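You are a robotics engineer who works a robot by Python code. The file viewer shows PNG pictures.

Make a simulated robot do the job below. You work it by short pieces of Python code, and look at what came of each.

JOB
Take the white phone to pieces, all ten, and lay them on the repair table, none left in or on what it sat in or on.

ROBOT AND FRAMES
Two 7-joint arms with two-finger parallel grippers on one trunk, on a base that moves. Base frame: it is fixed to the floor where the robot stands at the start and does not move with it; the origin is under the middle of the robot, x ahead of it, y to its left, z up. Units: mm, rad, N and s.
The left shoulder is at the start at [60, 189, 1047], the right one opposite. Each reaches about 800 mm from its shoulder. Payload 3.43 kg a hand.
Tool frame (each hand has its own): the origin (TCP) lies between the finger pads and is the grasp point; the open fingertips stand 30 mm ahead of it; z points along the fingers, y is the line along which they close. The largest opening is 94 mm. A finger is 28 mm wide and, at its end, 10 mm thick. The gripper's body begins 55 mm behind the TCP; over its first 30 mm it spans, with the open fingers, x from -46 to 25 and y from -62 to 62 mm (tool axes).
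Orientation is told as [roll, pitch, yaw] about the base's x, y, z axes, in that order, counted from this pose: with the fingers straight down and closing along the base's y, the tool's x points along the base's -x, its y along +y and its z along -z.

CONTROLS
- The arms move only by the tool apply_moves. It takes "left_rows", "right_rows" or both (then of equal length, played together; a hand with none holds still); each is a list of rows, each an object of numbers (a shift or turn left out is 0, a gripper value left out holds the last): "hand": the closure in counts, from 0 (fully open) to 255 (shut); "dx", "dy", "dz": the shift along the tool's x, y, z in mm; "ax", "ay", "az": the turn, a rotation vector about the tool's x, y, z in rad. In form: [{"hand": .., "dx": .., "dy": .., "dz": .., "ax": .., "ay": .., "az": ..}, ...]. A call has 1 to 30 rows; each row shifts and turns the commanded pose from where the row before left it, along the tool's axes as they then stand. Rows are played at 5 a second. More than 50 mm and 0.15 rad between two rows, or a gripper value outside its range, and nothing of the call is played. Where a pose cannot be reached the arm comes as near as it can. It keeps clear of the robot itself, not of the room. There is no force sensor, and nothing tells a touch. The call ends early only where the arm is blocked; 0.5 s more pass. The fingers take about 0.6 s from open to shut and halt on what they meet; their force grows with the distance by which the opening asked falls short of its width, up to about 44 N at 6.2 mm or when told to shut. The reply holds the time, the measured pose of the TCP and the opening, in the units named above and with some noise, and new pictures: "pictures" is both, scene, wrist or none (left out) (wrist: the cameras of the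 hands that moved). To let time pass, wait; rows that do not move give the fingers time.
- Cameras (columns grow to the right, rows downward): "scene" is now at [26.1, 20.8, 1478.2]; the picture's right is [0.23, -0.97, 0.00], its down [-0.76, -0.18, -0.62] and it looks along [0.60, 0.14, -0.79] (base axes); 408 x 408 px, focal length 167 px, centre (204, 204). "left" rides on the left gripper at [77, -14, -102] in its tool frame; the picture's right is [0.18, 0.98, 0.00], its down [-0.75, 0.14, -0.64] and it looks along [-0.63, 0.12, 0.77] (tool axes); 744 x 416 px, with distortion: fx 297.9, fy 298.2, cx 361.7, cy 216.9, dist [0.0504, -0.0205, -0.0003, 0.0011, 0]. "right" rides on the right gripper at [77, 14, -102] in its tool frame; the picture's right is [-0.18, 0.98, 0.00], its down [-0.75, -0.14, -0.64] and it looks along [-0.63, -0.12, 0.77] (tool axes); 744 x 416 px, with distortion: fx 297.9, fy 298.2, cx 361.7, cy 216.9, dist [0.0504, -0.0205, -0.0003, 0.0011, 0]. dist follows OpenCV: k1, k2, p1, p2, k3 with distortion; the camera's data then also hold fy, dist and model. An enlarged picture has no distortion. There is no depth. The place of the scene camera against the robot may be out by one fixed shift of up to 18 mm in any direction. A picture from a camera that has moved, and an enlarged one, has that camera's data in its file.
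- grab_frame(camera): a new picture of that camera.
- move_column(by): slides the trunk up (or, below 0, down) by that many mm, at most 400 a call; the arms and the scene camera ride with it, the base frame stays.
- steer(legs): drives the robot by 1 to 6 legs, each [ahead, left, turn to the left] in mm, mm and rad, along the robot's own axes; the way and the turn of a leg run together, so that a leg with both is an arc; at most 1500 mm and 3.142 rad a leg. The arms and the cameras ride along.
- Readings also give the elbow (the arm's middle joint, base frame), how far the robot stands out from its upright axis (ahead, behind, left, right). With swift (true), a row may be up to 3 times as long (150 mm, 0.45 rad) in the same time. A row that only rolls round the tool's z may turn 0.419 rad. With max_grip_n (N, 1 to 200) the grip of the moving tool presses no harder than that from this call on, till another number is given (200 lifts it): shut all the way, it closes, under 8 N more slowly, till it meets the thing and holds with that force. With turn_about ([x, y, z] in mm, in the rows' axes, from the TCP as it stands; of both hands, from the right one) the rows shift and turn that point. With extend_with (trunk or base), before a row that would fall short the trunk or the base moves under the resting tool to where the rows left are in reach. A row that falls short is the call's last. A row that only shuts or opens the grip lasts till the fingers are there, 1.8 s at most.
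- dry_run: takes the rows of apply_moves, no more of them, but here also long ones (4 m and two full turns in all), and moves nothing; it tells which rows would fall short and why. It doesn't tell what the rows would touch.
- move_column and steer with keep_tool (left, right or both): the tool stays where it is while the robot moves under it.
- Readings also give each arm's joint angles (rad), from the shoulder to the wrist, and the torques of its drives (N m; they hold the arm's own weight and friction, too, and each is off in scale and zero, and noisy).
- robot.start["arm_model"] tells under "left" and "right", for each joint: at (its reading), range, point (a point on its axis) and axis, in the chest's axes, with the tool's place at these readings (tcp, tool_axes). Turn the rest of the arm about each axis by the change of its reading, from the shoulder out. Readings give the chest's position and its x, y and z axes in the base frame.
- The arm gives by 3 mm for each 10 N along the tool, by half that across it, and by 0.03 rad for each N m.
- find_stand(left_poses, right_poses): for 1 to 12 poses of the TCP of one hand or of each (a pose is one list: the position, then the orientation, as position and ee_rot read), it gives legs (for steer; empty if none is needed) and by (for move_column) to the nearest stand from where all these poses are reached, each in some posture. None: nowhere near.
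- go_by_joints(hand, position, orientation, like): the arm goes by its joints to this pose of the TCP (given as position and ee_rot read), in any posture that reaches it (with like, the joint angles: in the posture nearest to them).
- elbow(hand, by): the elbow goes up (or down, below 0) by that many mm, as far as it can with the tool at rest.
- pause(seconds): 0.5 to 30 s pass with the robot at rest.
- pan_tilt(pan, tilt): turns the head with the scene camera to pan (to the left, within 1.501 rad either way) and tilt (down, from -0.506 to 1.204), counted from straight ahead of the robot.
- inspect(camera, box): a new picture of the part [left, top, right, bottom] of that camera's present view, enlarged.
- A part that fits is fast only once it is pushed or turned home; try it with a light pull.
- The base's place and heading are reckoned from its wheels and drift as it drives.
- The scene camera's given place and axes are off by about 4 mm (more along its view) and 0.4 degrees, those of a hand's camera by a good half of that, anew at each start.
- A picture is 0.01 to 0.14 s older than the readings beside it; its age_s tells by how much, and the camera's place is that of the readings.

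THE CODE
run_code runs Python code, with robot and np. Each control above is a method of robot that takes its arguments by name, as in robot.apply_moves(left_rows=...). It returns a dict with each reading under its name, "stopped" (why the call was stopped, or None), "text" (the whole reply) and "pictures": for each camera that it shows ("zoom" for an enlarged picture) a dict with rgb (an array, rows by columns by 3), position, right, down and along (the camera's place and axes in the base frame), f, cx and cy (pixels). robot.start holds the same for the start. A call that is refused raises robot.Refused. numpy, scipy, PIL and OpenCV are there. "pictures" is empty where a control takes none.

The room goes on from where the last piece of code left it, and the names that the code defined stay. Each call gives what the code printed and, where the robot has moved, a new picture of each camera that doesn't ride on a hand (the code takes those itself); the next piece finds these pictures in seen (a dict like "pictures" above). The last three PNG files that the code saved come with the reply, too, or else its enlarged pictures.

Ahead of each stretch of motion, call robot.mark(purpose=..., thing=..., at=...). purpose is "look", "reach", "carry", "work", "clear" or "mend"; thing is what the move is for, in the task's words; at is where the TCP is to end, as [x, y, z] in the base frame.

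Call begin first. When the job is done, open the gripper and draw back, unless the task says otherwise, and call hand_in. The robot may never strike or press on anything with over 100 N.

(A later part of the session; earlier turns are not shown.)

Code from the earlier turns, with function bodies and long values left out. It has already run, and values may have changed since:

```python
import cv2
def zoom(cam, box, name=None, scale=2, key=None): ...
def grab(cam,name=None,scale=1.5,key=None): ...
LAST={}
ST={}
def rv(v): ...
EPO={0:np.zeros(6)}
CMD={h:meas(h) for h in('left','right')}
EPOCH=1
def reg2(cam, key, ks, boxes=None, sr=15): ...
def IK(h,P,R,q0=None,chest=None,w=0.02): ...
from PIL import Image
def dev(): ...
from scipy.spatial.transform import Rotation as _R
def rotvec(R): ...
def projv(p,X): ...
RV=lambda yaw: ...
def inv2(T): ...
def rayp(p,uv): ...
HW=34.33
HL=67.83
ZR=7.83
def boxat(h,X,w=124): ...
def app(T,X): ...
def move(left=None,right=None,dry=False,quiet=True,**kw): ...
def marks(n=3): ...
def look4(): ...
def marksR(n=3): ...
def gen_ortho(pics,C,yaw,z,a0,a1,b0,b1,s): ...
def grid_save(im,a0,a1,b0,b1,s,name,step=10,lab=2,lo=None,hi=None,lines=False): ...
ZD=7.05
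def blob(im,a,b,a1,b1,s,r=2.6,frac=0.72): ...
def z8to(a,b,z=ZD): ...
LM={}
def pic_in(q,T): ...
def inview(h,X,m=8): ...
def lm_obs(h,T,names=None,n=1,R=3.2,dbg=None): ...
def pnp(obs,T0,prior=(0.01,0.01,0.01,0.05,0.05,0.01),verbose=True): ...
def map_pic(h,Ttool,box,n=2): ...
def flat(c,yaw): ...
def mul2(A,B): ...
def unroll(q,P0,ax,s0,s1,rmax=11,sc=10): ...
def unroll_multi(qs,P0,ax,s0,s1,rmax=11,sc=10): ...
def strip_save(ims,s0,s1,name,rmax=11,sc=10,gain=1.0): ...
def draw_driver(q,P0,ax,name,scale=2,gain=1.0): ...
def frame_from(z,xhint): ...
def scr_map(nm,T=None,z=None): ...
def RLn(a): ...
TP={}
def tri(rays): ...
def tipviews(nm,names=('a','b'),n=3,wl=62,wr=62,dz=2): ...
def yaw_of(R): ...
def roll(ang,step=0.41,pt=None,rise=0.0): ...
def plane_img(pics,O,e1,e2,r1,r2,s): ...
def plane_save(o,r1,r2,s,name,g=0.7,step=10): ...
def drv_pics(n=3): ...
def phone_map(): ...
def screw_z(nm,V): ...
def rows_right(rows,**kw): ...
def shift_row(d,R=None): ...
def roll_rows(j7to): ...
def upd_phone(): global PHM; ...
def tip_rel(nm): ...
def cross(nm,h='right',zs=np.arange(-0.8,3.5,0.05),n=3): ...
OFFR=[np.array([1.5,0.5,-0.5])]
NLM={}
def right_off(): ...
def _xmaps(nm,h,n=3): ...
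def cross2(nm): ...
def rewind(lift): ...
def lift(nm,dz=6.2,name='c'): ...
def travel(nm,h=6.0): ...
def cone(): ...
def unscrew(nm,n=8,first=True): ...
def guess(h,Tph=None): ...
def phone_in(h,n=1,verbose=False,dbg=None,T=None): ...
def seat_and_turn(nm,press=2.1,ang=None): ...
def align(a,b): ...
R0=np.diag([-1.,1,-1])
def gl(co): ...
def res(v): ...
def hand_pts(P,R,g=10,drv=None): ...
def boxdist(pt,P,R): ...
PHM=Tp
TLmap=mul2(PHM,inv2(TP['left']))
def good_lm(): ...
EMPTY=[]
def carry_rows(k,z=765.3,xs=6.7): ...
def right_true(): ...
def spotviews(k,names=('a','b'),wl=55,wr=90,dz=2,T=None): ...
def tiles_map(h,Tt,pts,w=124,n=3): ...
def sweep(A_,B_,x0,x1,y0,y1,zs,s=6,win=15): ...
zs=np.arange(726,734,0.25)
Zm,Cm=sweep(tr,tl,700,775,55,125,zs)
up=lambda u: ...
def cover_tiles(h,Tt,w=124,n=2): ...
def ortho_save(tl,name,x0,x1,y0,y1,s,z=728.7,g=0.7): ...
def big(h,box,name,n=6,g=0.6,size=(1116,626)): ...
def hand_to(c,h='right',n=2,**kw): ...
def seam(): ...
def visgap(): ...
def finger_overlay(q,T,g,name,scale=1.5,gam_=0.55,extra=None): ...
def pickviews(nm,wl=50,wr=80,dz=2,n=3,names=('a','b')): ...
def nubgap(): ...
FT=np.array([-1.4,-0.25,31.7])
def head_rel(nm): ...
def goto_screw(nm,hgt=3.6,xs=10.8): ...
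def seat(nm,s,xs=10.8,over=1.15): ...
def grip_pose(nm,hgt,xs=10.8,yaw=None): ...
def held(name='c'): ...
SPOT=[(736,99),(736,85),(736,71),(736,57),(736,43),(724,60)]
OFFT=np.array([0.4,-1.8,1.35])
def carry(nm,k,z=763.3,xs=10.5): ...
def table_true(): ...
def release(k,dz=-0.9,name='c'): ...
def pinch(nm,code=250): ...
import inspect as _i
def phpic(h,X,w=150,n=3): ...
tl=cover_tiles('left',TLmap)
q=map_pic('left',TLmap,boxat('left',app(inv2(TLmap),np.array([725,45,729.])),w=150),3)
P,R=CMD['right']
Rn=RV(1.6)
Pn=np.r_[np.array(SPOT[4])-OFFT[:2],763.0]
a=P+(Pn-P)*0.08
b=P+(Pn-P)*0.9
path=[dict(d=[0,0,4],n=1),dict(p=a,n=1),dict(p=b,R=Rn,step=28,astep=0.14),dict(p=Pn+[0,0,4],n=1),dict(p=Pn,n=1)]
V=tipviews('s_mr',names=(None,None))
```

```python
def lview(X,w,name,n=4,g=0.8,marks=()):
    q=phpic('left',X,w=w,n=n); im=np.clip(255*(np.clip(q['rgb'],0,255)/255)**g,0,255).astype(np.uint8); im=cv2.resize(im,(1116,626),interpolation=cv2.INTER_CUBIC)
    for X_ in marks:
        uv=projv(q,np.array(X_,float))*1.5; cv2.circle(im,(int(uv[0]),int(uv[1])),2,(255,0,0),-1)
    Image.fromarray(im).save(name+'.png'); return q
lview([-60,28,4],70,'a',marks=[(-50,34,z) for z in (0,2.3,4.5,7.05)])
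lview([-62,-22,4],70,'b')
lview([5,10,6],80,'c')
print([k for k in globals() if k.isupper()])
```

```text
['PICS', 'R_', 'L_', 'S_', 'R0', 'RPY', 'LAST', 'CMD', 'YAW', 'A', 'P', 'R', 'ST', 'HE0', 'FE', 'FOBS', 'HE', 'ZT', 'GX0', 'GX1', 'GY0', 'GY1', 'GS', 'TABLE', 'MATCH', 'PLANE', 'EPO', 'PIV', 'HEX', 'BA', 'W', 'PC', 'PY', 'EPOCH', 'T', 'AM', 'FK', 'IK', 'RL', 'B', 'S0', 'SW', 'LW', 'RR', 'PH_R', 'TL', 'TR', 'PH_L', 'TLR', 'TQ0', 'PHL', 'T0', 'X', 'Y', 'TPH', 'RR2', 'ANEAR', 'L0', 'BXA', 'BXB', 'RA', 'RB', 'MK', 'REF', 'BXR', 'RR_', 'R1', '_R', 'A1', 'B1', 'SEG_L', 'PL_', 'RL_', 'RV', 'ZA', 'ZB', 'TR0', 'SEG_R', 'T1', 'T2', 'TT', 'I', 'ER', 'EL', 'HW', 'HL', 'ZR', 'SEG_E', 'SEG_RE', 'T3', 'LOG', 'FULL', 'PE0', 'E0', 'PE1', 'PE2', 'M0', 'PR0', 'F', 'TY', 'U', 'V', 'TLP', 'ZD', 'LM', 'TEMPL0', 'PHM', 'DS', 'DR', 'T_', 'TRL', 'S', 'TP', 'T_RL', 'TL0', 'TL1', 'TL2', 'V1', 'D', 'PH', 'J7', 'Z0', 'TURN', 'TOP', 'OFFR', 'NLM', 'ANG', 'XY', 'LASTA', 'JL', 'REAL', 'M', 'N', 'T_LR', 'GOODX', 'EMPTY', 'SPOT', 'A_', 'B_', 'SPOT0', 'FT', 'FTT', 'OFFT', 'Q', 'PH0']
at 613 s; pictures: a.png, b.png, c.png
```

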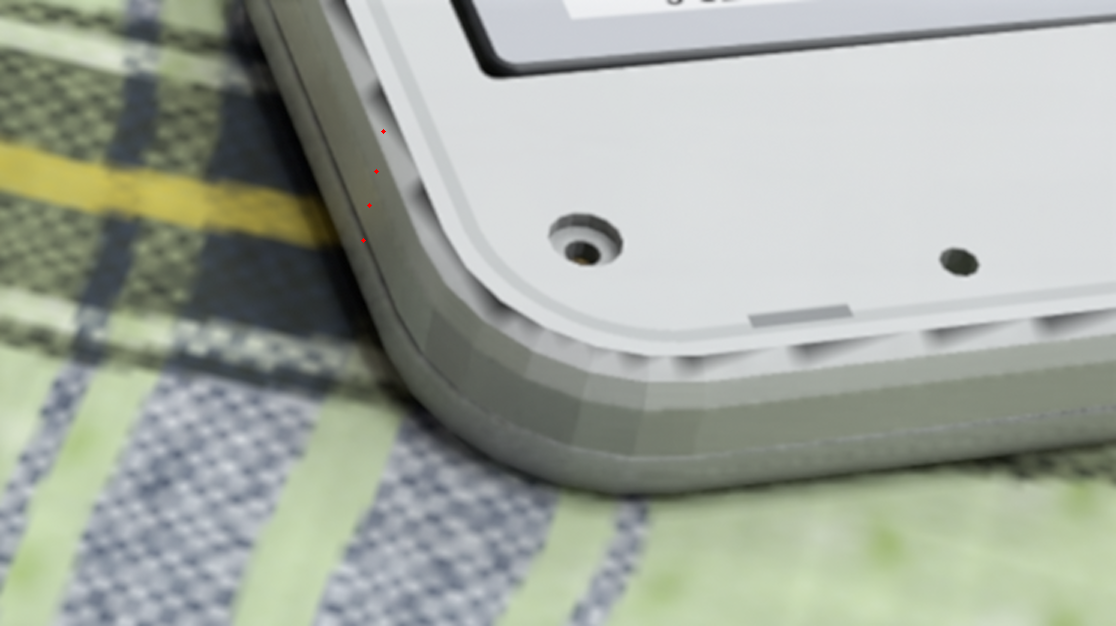

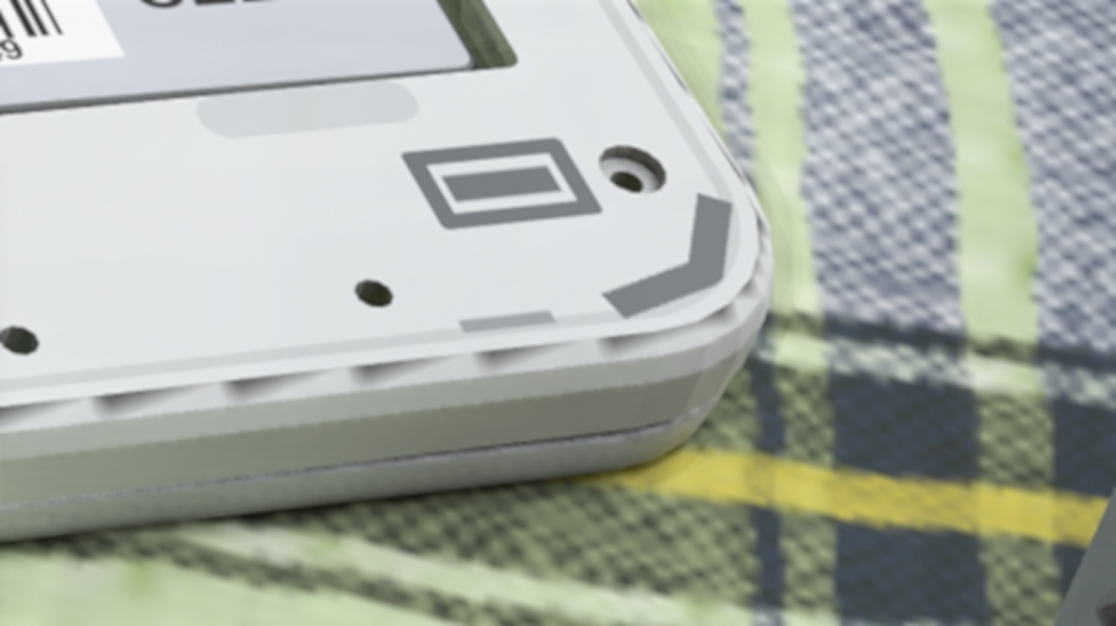

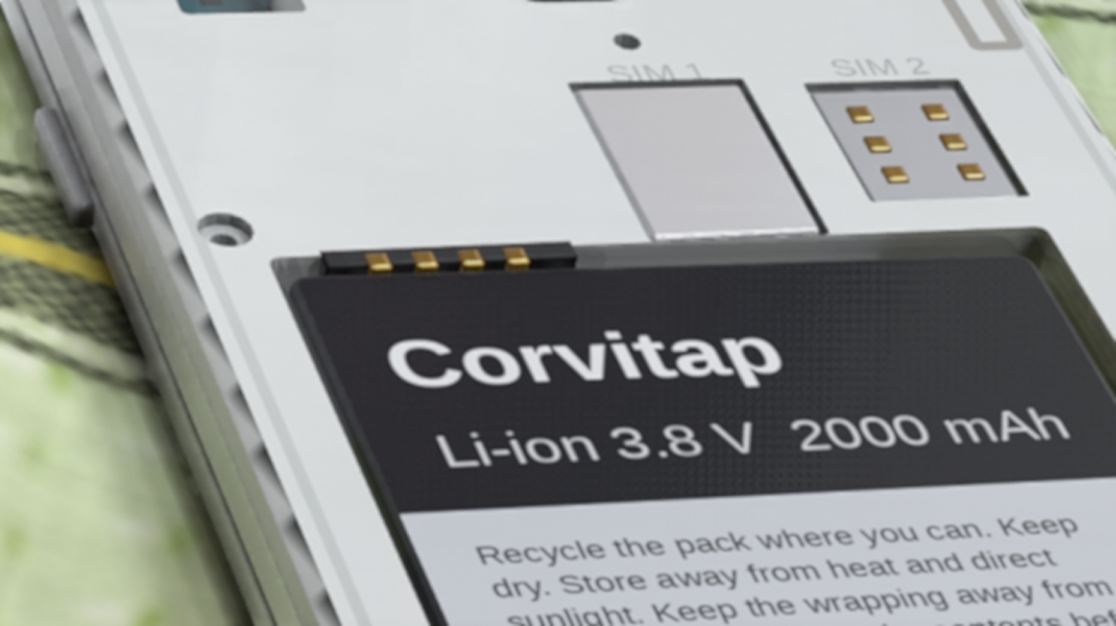

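```python
print(HW,HL,ZR)
yawH=rotvec(PHM[1])[2]+np.pi; Rn=RV(yawH); P,R=CMD['right']
Pn=app(PHM,[-5,0,11.5])+[0,0,32.5]-OFFR[0]
robot.mark(purpose='reach',thing='rear housing',at=[float(v) for v in Pn-[0,0,8.3]])
print(Pn,yawH,OFFR)
r=move(right=[dict(d=[0,0,7],n=1),dict(d=[-2,1,11],n=1),dict(p=Pn+[8,-3,7],R=Rn,gap=80,step=26),dict(p=Pn,n=2)])
upd_phone(); phone_in('right'); Th=inv2(TP['right'])
print(NLM,LAST['right_finger_gap'],'tip centre in phone',np.round(app(Th,FT),2),'tilt',np.round(rotvec(Th[1]@RV(np.pi).T),4),dev())
grab('right','a',1.5); lview([0,0,8],260,'b',n=1)
```

```text
34.33 67.83 7.83
[654.93   78.061 772.994] 1.9346229026317643 [array([ 0.1, -2.9,  0.9])]
{'right': 8, 'left': 8} 80.3 tip centre in phone [-6.6   1.3  12.57] tilt [0.012 0.001 0.002] {'left': array([ 0.1, -0.7, -2. ]), 'right': array([ 0.47, -0.16,  1.81])}
at 615 s; pictures: scene, a.png, b.png
```

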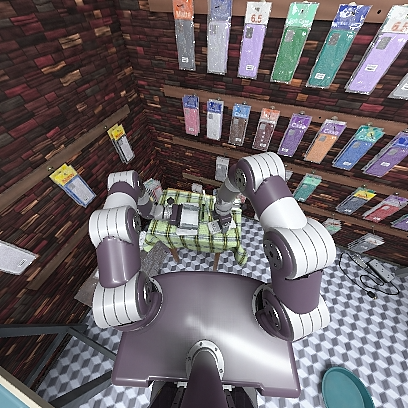

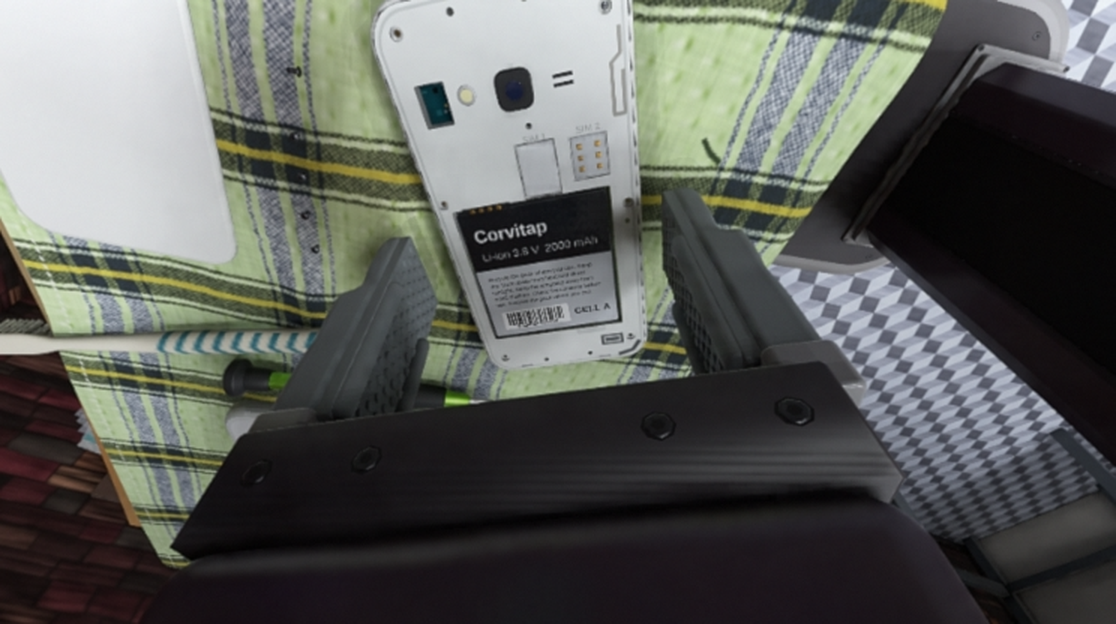

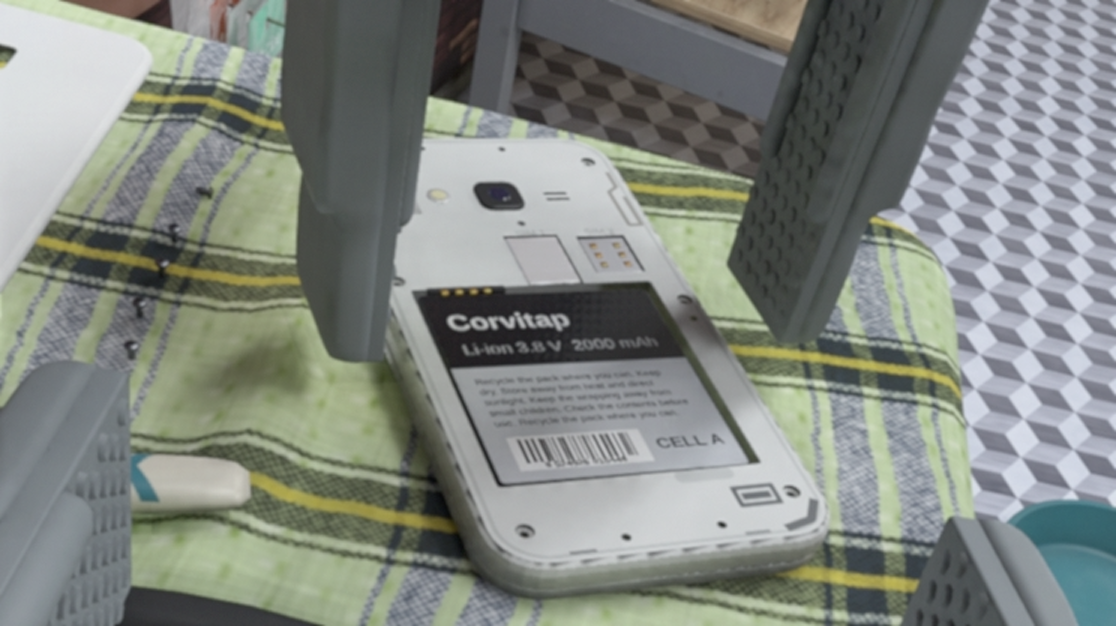

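```python
def stereo_z(ql,qr,C,half=(6,8),zr=(4.5,8.5),S=10):
    def hp(o): g=o.mean(2).astype(np.float32); g=cv2.GaussianBlur(g,(0,0),1.5)-cv2.GaussianBlur(g,(0,0),8); return g
    best=[]
    for z in np.arange(zr[0],zr[1],0.05):
        a=hp(gen_ortho([ql],C,0,z,-half[0],half[0],-half[1],half[1],S)); b=hp(gen_ortho([qr],C,0,z,-half[0],half[0],-half[1],half[1],S))
        best.append((float((a*b).sum()/np.sqrt((a*a).sum()*(b*b).sum())),round(float(z),2)))
    return max(best)
for C in [(-2,14),(-9,-12),(-9,16),(-38,14),(-38,-13),(-22,0),(-54,-19),(19,-18)]:
    ql=phpic('left',[C[0],C[1],ZD],w=100,n=2); qr=phpic('right',[C[0],C[1],ZD],w=110,n=2); print(C,stereo_z(ql,qr,C,half=(4,7)))
qr=phpic('right',np.r_[LM['s_tr'],ZD-1],w=40,n=4); Image.fromarray(np.clip(255*(qr['rgb']/255)**0.7,0,255).astype(np.uint8)).save('a.png')
```

```text
(-2, 14) (0.9198430180549622, 6.6)
(-9, -12) (0.9470227360725403, 6.3)
(-9, 16) (0.892505943775177, 6.6)
(-38, 14) (0.9482812285423279, 6.5)
(-38, -13) (0.9147998094558716, 6.25)
(-22, 0) (0.9149909019470215, 6.45)
(-54, -19) (0.9778034090995789, 7.1)
(19, -18) (0.7880120277404785, 6.8)
at 615 s; pictures: a.png
```

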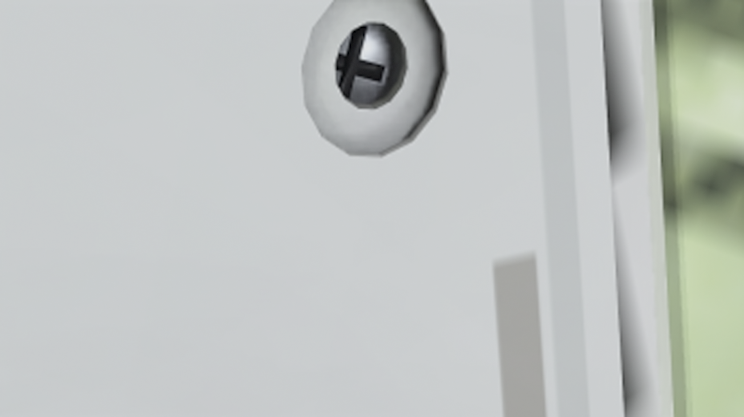

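```python
t=app(inv2(TP['right']),FT); d=PHM[1]@(np.array([-5.5,0,3.7])-t); d[2]=3.7-t[2]
move(right=[dict(d=[d[0],d[1],d[2]*0.6],n=1),dict(d=[0,0,d[2]*0.4],n=1)])
upd_phone(); phone_in('right'); Th=inv2(TP['right']); g=LAST['right_finger_gap']
print(NLM,g,'tip centre in phone',np.round(app(Th,FT),2),'tilt',np.round(rotvec(Th[1]@RV(np.pi).T),4))
ql=phpic('left',[-12,38,4],w=70); finger_overlay(ql,TP['right'],g+1.2,'a',extra=[[-18,34.33,z] for z in (0,2.3,5)])
qr=phpic('right',[5,-36,4],w=90); finger_overlay(qr,TP['right'],g+1.2,'b',extra=[[8,-34.33,z] for z in (0,2.3,5)])
```

```text
{'right': 10, 'left': 7} 80.3 tip centre in phone [-5.52  0.16  3.62] tilt [0.013 0.001 0.   ]
at 616 s; pictures: scene, a.png, b.png
```

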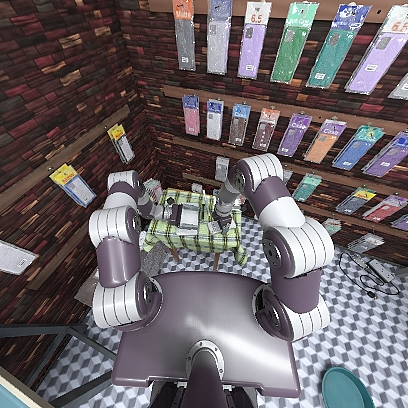

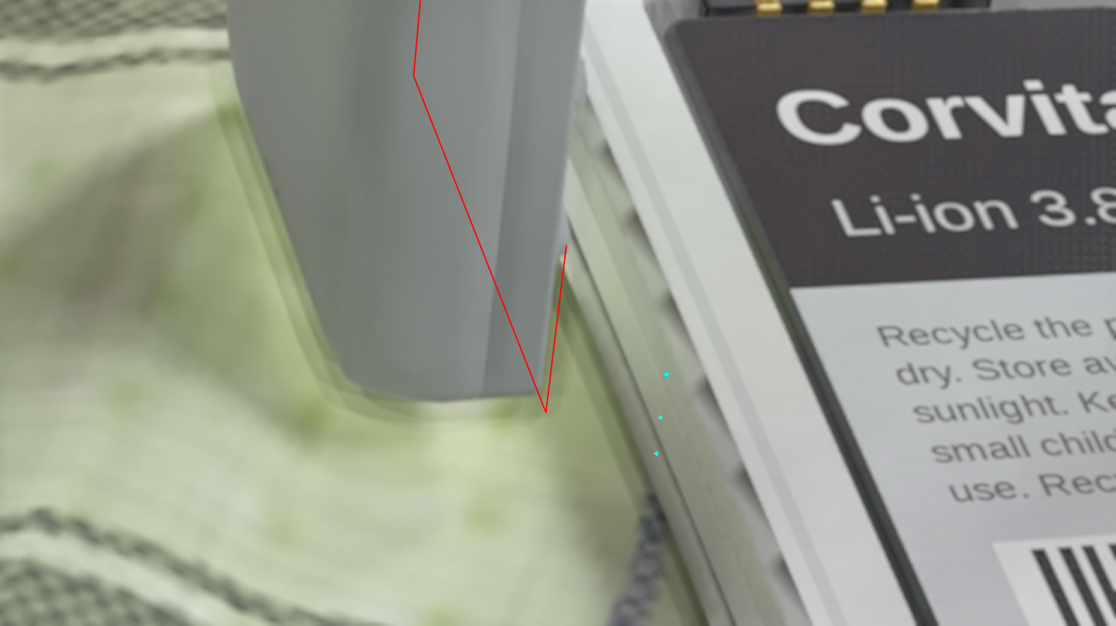

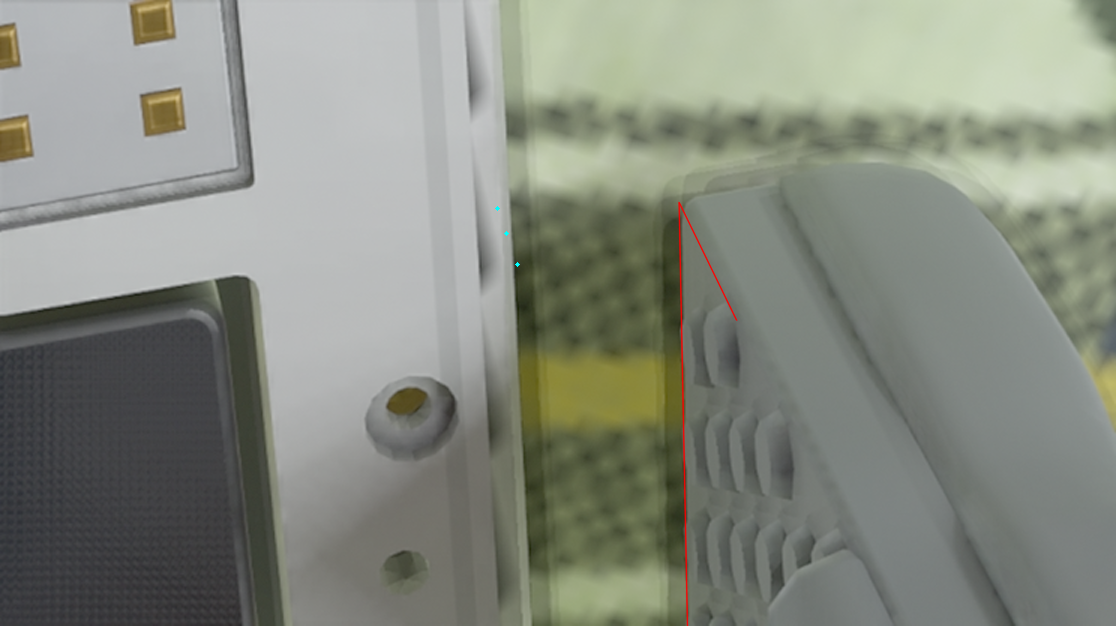

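```python
PHF=PHM; TPL_F=TP['left']   # the front's frame (where the housing sat)
imF=phpic('left',[-20,0,3],w=240,n=2)
robot.mark(purpose='work',thing='rear housing: lift it off the front',at=[float(v) for v in CMD['right'][0]+[0,0,14]])
r=move(right=[dict(gap=0,n=1),dict(n=2)],max_grip_n=14); print(LAST['right_finger_gap'])
upd_phone(); phone_in('right'); Th=inv2(TP['right']); print(NLM,'tip centre in housing',np.round(app(Th,FT),2),'tilt',np.round(rotvec(Th[1]@RV(np.pi).T),4),PHM[0])
lview([-15,34,3],60,'a')
```

```text
68.8
{'right': 9, 'left': 8} tip centre in housing [-5.92  0.34  4.05] tilt [ 0.009 -0.     0.   ] [656.186  69.418 729.957]
at 617 s; pictures: scene, a.png
```

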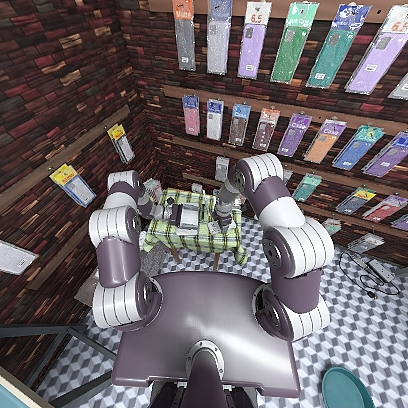

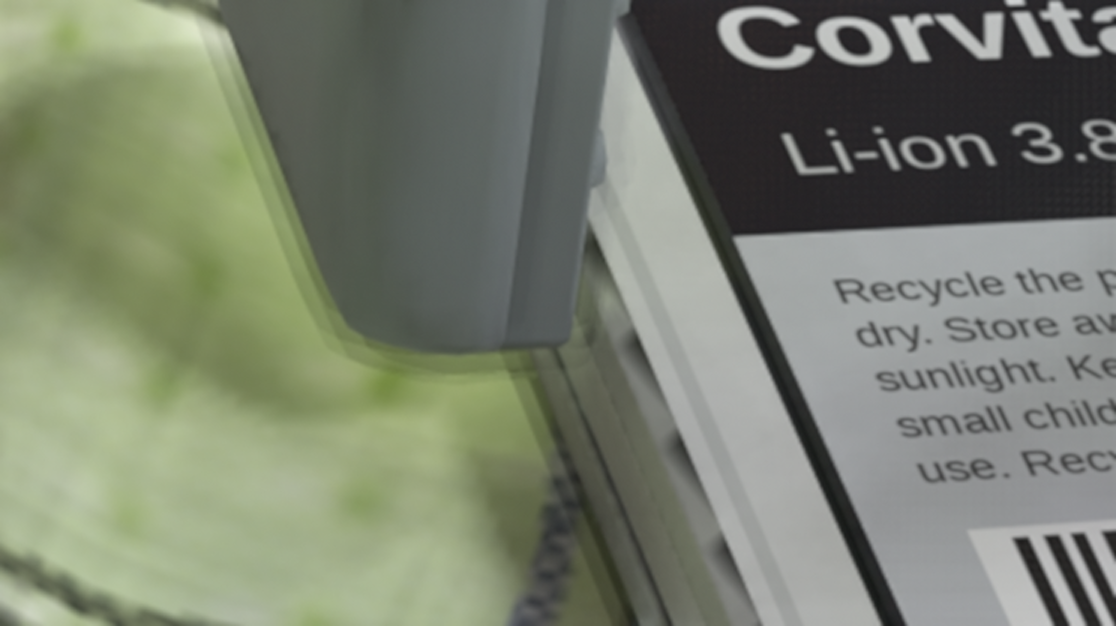

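```python
T0=TP['left']; r=move(right=[dict(d=[0,0,1.5],n=1),dict(d=[0,0,2.5],n=2)]); print(LAST['right_finger_gap'])
phone_in('right',T=TP['right']); TP['left']=mul2(T0,(np.array([0,0,3.]),np.eye(3))); upd_phone(); upd_phone(); Th=inv2(TP['right']); print(NLM,'tip centre in housing',np.round(app(Th,FT),2),'tilt',np.round(rotvec(Th[1]@RV(np.pi).T),4),PHM[0],rotvec(PHM[1]))
lview([-10,0,0],240,'a')
qr=phpic('right',np.r_[LM['s_tr'],ZD-1],w=60,n=4); Image.fromarray(np.clip(255*(qr['rgb']/255)**0.7,0,255).astype(np.uint8)).save('b.png')
```

```text
68.8
{'right': 9, 'left': 8} tip centre in housing [-5.92  0.35  4.06] tilt [ 0.009 -0.     0.   ] [656.489  68.994 733.711] [-0.011  0.003 -1.207]
at 618 s; pictures: scene, a.png, b.png
```

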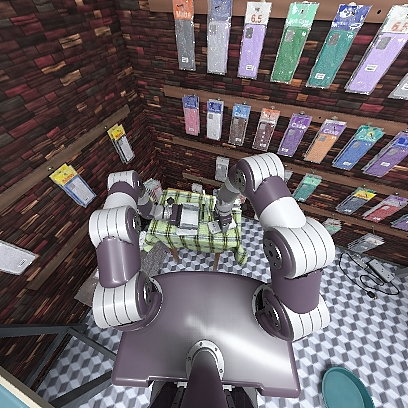

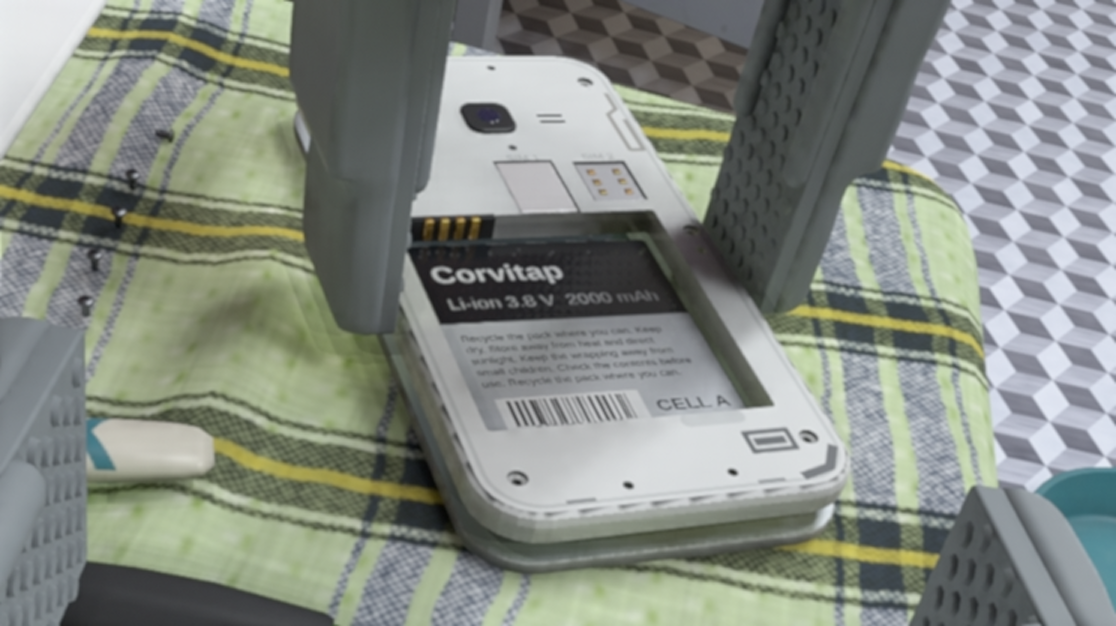

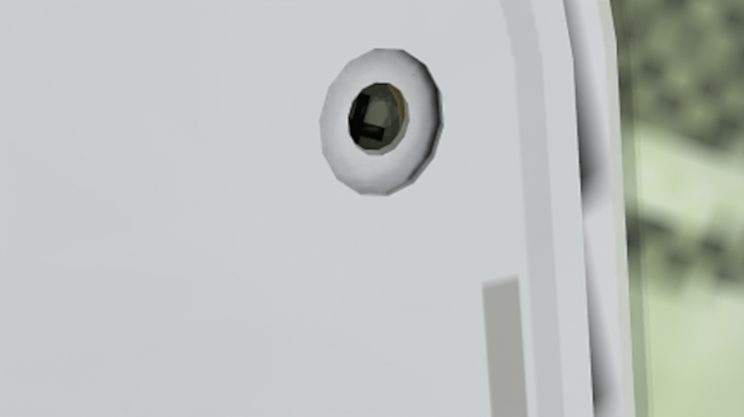

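```python
THR=TP['right']  # housing in the right tool
r=move(right=[dict(d=[0,0,5],n=1),dict(d=[0,0,12],n=1),dict(d=[0,2,28],n=1),dict(d=[0,6,30],n=1)]); print(LAST['right_finger_gap'])
TP['left']=TPL_F
lview([0,0,3],240,'a'); lview(np.r_[LM['s_tr'],4],45,'b',n=5,g=0.7)
print(CMD['left'],LAST['left_elbow'],LAST['right_elbow'],LAST['left_joint angles'],LAST['right_joint angles'],LAST['chest position'])
grab('scene','c',2.5)
```

```text
68.8
(array([665., 215., 790.]), array([[ 0.   , -1.   , -0.   ],
       [-0.218,  0.   , -0.976],
       [ 0.976,  0.   , -0.218]])) [585.8, 394.2, 1095.8] [491.6, 19.6, 1261.7] [0.246, 1.087, 0.461, 1.421, -1.845, -1.395, -2.969] [-0.363, 0.426, 0.513, 1.646, 0.003, 0.555, -1.578] [233.6, 135.5, 1051.9]
at 619 s; pictures: scene, a.png, b.png, c.png
```

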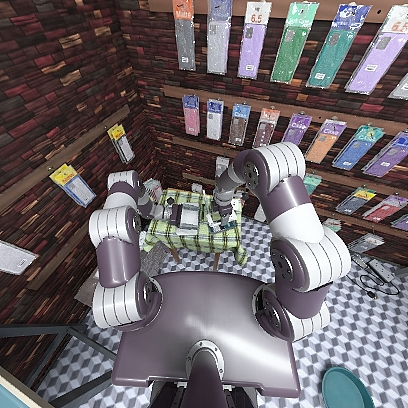

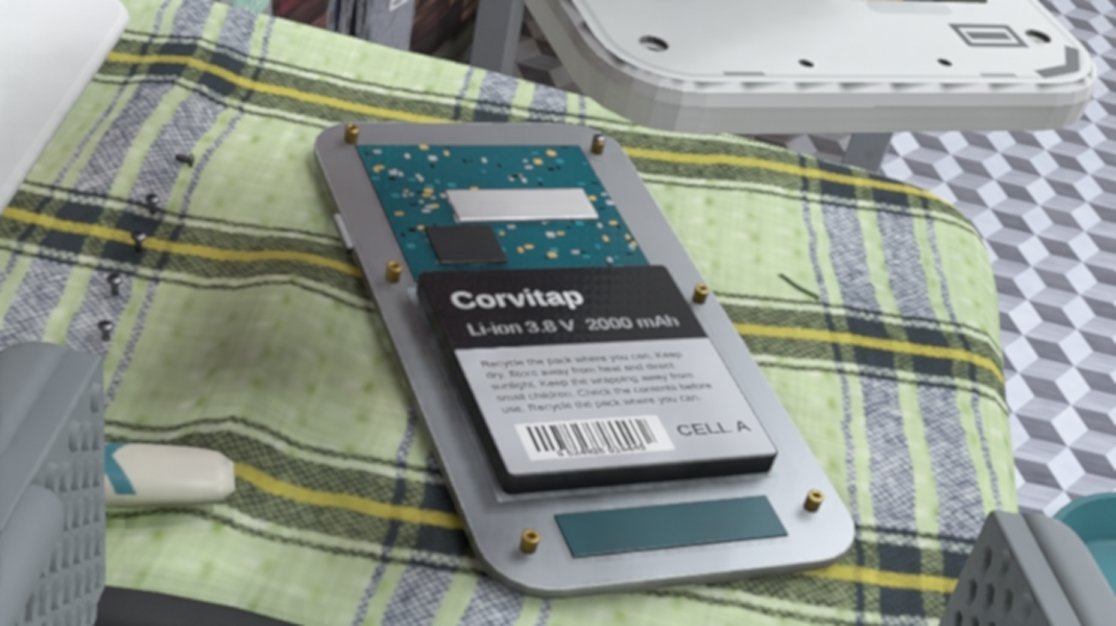

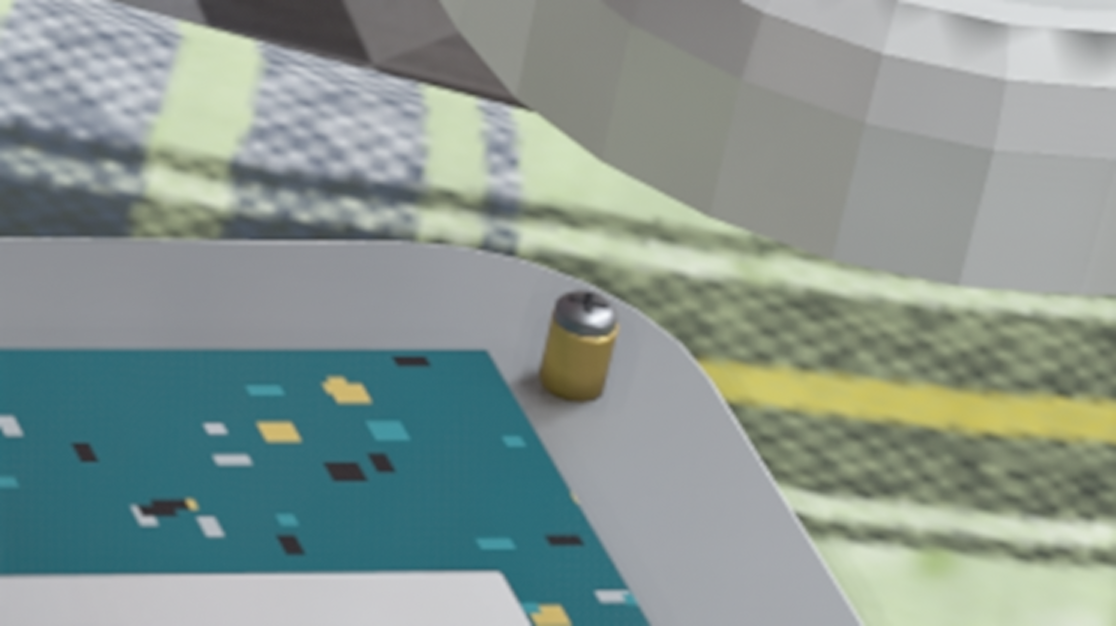

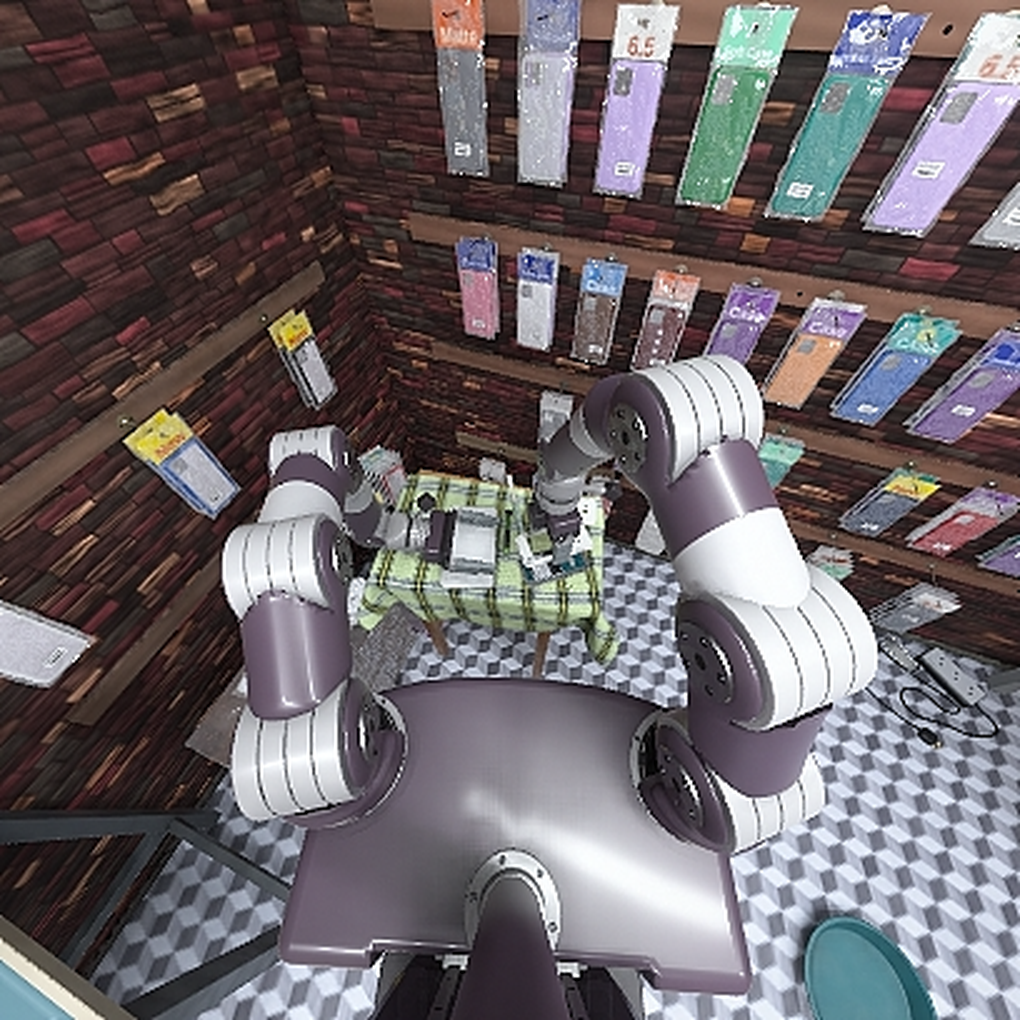

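```python
BQ={}; row=[]
for nm in ['s_tl','s_tr','s_ml','s_mr','s_bl','s_br']:
    q=phpic('left',np.r_[LM[nm],4],w=40,n=6); BQ[nm]=q
    X=np.r_[LM[nm],2.3]; v=X-q['position']; v[2]=0; v/=np.linalg.norm(v); e1=np.cross(v,[0,0,1.])
    o=plane_img([q],X,e1,[0,0,-1],(-4,4),(-7,3),45)
    o=np.ascontiguousarray(np.clip(255*(np.clip(o,0,255)/255)**0.7,0,255).astype(np.uint8))
    for z in range(-2,7): cv2.line(o,(0,int((7-z)*45)),(14,int((7-z)*45)),(255,0,0),1); cv2.putText(o,'%.1f'%(z+2.3),(16,int((7-z)*45)+4),0,0.4,(255,0,0),1)
    cv2.line(o,(180,0),(180,12),(255,0,0),1); row.append(o)
    w=X-q['position']; print(nm,'slope',round(-w[2]/np.hypot(w[0],w[1]),3),np.round(v,3))
Image.fromarray(np.vstack([np.hstack(row[:3]),np.hstack(row[3:])])).save('a.png')
QL_FRONT=[phpic('left',[a,0,4],w=124,n=3) for a in (55,20,-15,-50)]+[phpic('left',[a,b,4],w=124,n=3) for a in (-15,-50) for b in (-22,22)]
o=gen_ortho(QL_FRONT,(0,0),0,6.6,-72,72,-40,40,7); Image.fromarray(np.clip(o,0,255).astype(np.uint8)).save('b.png')
```

```text
s_tl slope 0.563 [ 0.96  -0.278  0.   ]
s_tr slope 0.532 [ 0.895 -0.446  0.   ]
s_ml slope 0.674 [ 0.948 -0.318  0.   ]
s_mr slope 0.628 [ 0.843 -0.538  0.   ]
s_bl slope 0.938 [ 0.886 -0.463  0.   ]
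s_br slope 0.781 [ 0.754 -0.657  0.   ]
at 619 s; pictures: a.png, b.png
```

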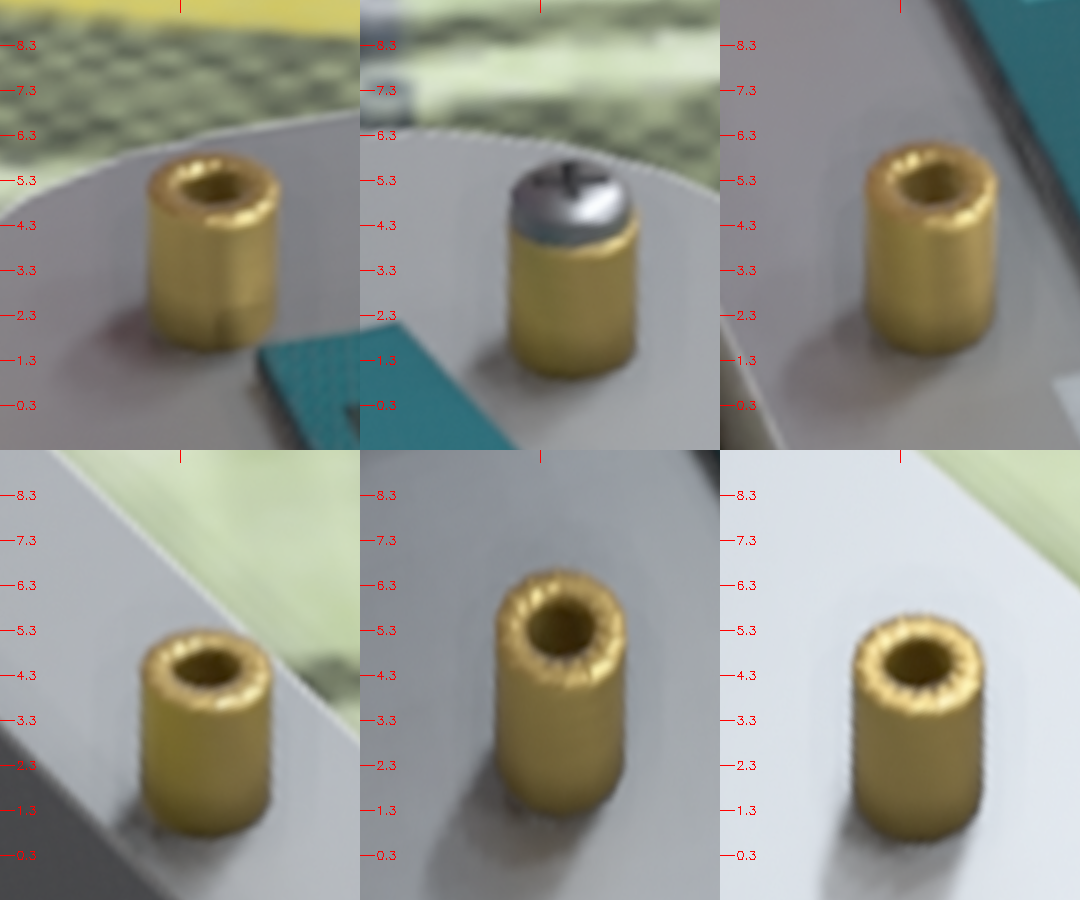

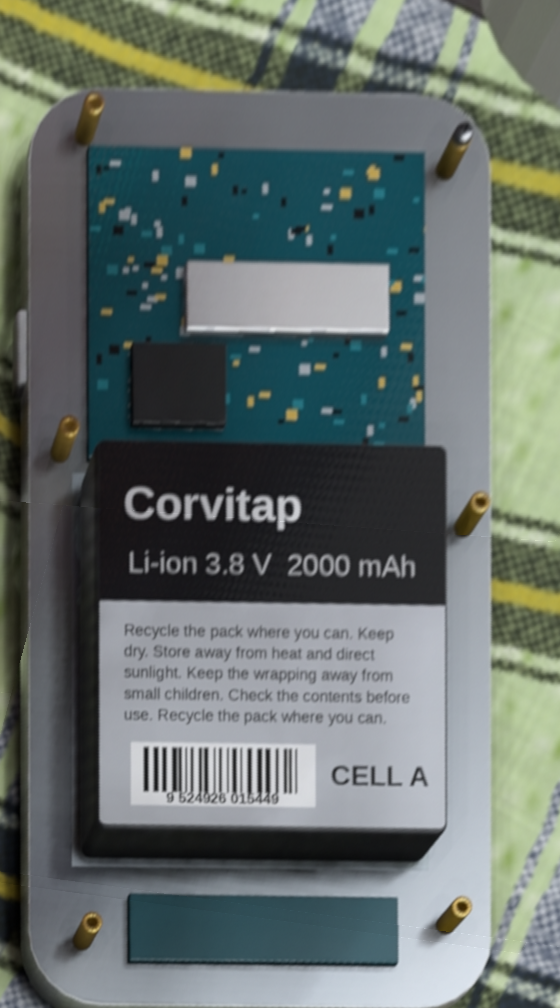

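```python
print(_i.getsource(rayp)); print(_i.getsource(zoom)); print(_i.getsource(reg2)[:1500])
p=robot.grab_frame(camera='scene')['pictures']['scene']
for uv in [(130,1010),(240,740),(200,830),(640,545),(1000,670)]:
    o,d=rayp(p,np.array(uv)/2.5); print(uv,np.round(o+d*(0-o[2])/d[2]))
zoom('scene',[0,130,200,380],'a',1.5)
print(LAST['stands out'],LAST['robot x, y, heading'],LAST['trunk travel left (down, up)'])
```

```text
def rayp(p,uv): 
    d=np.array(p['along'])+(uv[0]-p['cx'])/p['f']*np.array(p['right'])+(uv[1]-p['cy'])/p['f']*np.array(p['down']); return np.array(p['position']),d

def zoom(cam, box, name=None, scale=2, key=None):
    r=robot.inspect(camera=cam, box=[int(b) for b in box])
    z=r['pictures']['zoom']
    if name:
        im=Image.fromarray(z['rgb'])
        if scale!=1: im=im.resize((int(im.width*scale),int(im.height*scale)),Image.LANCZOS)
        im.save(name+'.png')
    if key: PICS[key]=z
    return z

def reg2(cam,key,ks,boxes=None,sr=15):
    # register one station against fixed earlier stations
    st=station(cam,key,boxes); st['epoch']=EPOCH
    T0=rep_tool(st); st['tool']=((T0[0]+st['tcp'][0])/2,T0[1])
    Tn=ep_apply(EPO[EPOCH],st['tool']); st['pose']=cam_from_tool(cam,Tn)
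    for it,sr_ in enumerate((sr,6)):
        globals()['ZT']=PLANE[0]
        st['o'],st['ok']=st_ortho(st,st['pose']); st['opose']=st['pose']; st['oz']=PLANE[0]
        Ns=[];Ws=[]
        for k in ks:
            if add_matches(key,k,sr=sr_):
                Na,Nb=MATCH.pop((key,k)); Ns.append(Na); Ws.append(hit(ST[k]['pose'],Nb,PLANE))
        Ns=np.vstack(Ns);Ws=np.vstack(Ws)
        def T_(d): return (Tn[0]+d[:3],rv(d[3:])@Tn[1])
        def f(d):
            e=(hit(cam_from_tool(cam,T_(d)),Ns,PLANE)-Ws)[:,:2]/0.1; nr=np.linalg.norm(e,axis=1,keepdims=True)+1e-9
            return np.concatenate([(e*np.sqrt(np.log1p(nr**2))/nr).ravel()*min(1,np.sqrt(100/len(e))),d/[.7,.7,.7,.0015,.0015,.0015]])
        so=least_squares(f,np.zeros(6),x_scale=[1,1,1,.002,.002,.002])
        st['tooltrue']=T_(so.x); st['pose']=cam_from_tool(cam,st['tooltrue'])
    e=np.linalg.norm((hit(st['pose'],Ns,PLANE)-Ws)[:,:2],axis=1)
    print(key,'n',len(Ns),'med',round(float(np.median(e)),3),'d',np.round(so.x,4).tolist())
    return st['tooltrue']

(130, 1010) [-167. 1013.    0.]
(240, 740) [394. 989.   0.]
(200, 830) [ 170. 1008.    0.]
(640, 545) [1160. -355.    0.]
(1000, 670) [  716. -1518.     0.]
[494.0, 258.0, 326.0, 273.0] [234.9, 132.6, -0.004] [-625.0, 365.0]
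at 619 s; pictures: a.png
```

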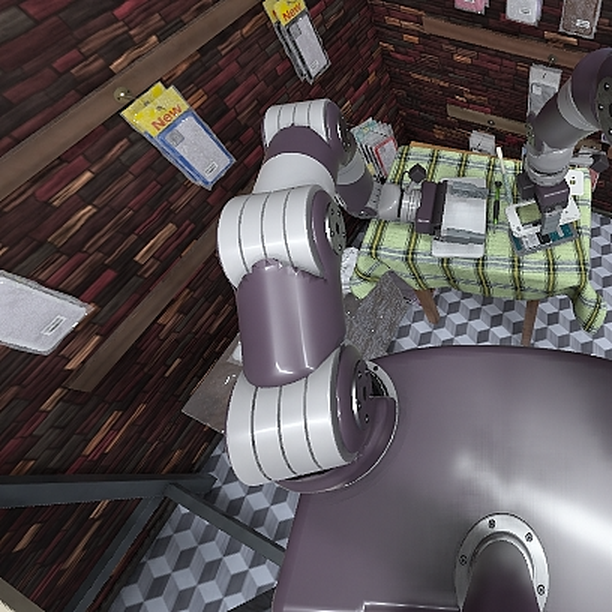

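```python
PLout=np.array([500.,385.,865.]); RHo=RV(3.03)@rv([0.0,0,0])
P,R=CMD['right']
PHo=np.array([684.,362.,790.])
lp=[dict(d=[-8,12,14],n=1),dict(p=PLout,step=36)]
rp=[dict(n=3),dict(p=PHo+[0,-25,18],R=RHo,step=34),dict(p=PHo,n=2)]
move(left=lp,right=rp,dry=True)
```

```text
right hand would fall short: row 11, 12, 13 (row 11: joint 6 at its end (1 is at the shoulder); short by 6.0 mm and 0.017 rad; no clear posture reaches the last pose from here; it does with the base 71.0 mm ahead and 71.0 to the left; with extend_with the robot looks for a place from which the rows are in reach)
at 619 s; pictures: scene
```

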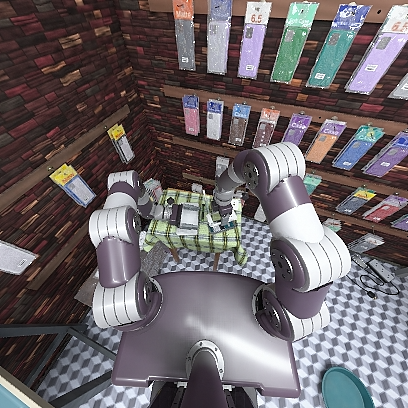

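```python
def ee(R): return [float(v) for v in _R.from_matrix(R@R0.T).as_euler('xyz')]
print(ee(CMD['right'][1]),LAST['right_ee_rot'])
for poses in ([[684,362,762]],[[684,362,790]],[[684,362,790],[684,362,762],[812,360,790],[812,360,762],[655,70,762]],[[684,362,790],[684,362,762],[655,70,762]]):
    r=robot.find_stand(right_poses=[[float(v) for v in p_]+ee(RV(2.6)) for p_ in poses]); print(poses,r['text'][:300])
```

```text
[0.0, 0.0, 1.9346229026317643] [0.003, -0.003, 1.934]
[[684, 362, 762]] legs: [[75.0, 75.0, 0.0]]
by: 0.0
[[684, 362, 790]] legs: [[75.0, 75.0, 0.0]]
by: 0.0
[[684, 362, 790], [684, 362, 762], [812, 360, 790], [812, 360, 762], [655, 70, 762]] legs: [[75.0, 75.0, 0.0], [0.0, 0.0, 0.524]]
by: 0.0
[[684, 362, 790], [684, 362, 762], [655, 70, 762]] legs: [[75.0, 75.0, 0.0]]
by: 0.0
at 619 s; pictures: scene
```

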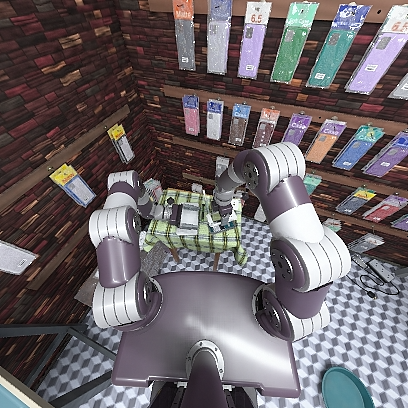

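```python
c0=np.array(LAST['chest position'])
for dc in ([0,0,0],[0,0,40],[0,0,80],[0,0,120],[0,100,0],[0,160,0],[0,120,40],[0,200,0]):
    out=[]
    for p_ in ([684,362,790],[684,362,762],[812,360,785],[812,360,762],[655,70,775],[650,0,765],[725,50,762]):
        q,e=IK('right',np.array(p_,float),RV(2.6),chest=c0+dc); out.append('%5.1f/%.2f'%(e,q[5]))
    print(dc,out)
print(EPO, EPOCH)
print({k:(np.round(v['pose'][0]).tolist(),v.get('epoch')) for k,v in ST.items()})
```

```text
[0, 0, 0] ['  8.5/0.95', '  6.4/0.95', ' 56.9/0.95', ' 57.2/0.95', '  0.0/0.39', '  0.0/0.31', '  0.0/0.55']
[0, 0, 40] ['  5.8/0.95', '  5.3/0.95', ' 58.0/0.95', ' 59.9/0.95', '  0.0/0.32', '  0.0/0.22', '  0.0/0.49']
[0, 0, 80] ['  5.4/0.95', '  6.8/0.95', ' 62.0/0.95', ' 65.9/0.95', '  0.0/0.27', '  0.0/0.19', '  0.0/0.45']
[0, 0, 120] ['  7.8/0.95', ' 11.6/0.95', ' 69.4/0.92', ' 74.7/0.87', '  0.0/0.22', '  0.0/0.14', '  0.0/0.42']
[0, 100, 0] ['  0.0/0.77', '  0.0/0.74', ' 25.6/0.95', ' 24.6/0.95', '  0.0/0.33', '  0.0/0.27', '  0.0/0.50']
[0, 160, 0] ['  0.0/0.66', '  0.0/0.62', ' 11.4/0.95', '  9.9/0.95', '  0.0/0.32', '  0.0/0.28', '  0.0/0.51']
[0, 120, 40] ['  0.0/0.68', '  0.0/0.65', ' 19.0/0.95', ' 19.1/0.95', '  0.0/0.22', '  0.0/0.24', '  0.0/0.45']
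[0, 200, 0] ['  0.0/0.60', '  0.0/0.55', '  3.7/0.95', '  1.9/0.95', '  0.0/0.32', '  0.0/0.32', '  0.0/0.51']
{0: array([0., 0., 0., 0., 0., 0.]), 1: array([-0.759,  0.072, -0.406,  0.001,  0.   ,  0.   ])} 1
{'r1': ([549.0, 67.0, 950.0], 0), 'l1': ([451.0, 289.0, 1109.0], 0), 'r0': ([421.0, -38.0, 1124.0], 0), 'r2': ([548.0, 67.0, 949.0], 1), 'l2': ([522.0, 374.0, 1109.0], 1), 'r3': ([640.0, 75.0, 880.0], 1), 'r4': ([641.0, 75.0, 867.0], 1), 'l3': ([522.0, 374.0, 1109.0], 1), 'r5': ([641.0, 76.0, 870.0], 1), 'r6': ([641.0, 76.0, 868.0], 1), 'r7': ([640.0, 76.0, 874.0], 1), 'l4': ([522.0, 374.0, 1109.0], 1), 'r8': ([640.0, 76.0, 874.0], 1), 'r9': ([829.0, 151.0, 886.0], 1), 'r10': ([827.0, 150.0, 862.0], 1), 'r11': ([688.0, 84.0, 873.0], 1), 'r12': ([680.0, 82.0, 866.0], 1), 'l5': ([739.0, 212.0, 894.0], 1), 'l6': ([737.0, 207.0, 862.0], 1), 'l7': ([682.0, 275.0, 898.0], 1), 'r13': ([683.0, 140.0, 1053.0], 1), 'l8': ([681.0, 275.0, 898.0], 1), 'r14': ([680.0, 188.0, 963.0], 1), 'l9': ([737.0, 207.0, 869.0], 1), 'r15': ([757.0, 159.0, 888.0], 1), 'r16': ([757.0, 158.0, 862.0], 1)}
at 619 s; pictures: none, as the robot has not moved
```

```python
for uv in [(400,600),(425,625),(380,690),(345,660),(190,745),(235,680),(445,655),(538,678),(290,900),(210,820)]:
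    o,d=rayp(p,np.array(uv)/2.5); print(uv,np.round(o+d*(0-o[2])/d[2]))
for p_ in ([757,362,790],[757,362,762],[645,358,762],[651,0,765],[725,50,762]):
    q,e=IK('right',np.array(p_,float),RV(3.03),chest=c0+[0,130,0]); print(p_,round(e,2),np.round(q,2))
PLout=np.array([520.,345.,865.])
lp=[dict(d=[-8,10,14],n=1),dict(p=PLout,step=32)]
move(left=lp,right=[dict(p=[700,110,838],R=RV(2.8),n=7)],dry=True)
```

```text
(400, 600) [878. 581.   0.]
(425, 625) [786. 472.   0.]
(380, 690) [559. 585.   0.]
(345, 660) [650. 728.   0.]
(190, 745) [ 374. 1138.    0.]
(235, 680) [ 568. 1080.    0.]
(445, 655) [682. 384.   0.]
(538, 678) [620.  60.   0.]
(290, 900) [ 38. 704.   0.]
(210, 820) [193. 990.   0.]
[757, 362, 790] 0.0 [-0.56  1.15  0.14  0.91 -0.    0.94 -2.48]
[757, 362, 762] 0.0 [-0.56  1.22  0.13  0.89 -0.    0.91 -2.48]
[645, 358, 762] 0.0 [-0.68  0.82  0.44  1.31 -0.    0.57 -2.36]
[651, 0, 765] 9.71 [ 0.18  1.   -0.22  2.14 -0.22  0.21 -2.99]
[725, 50, 762] 7.0 [ 0.04  1.1  -0.22  1.82 -0.08  0.44 -2.99]
every row is in reach
at 619 s; pictures: scene
```

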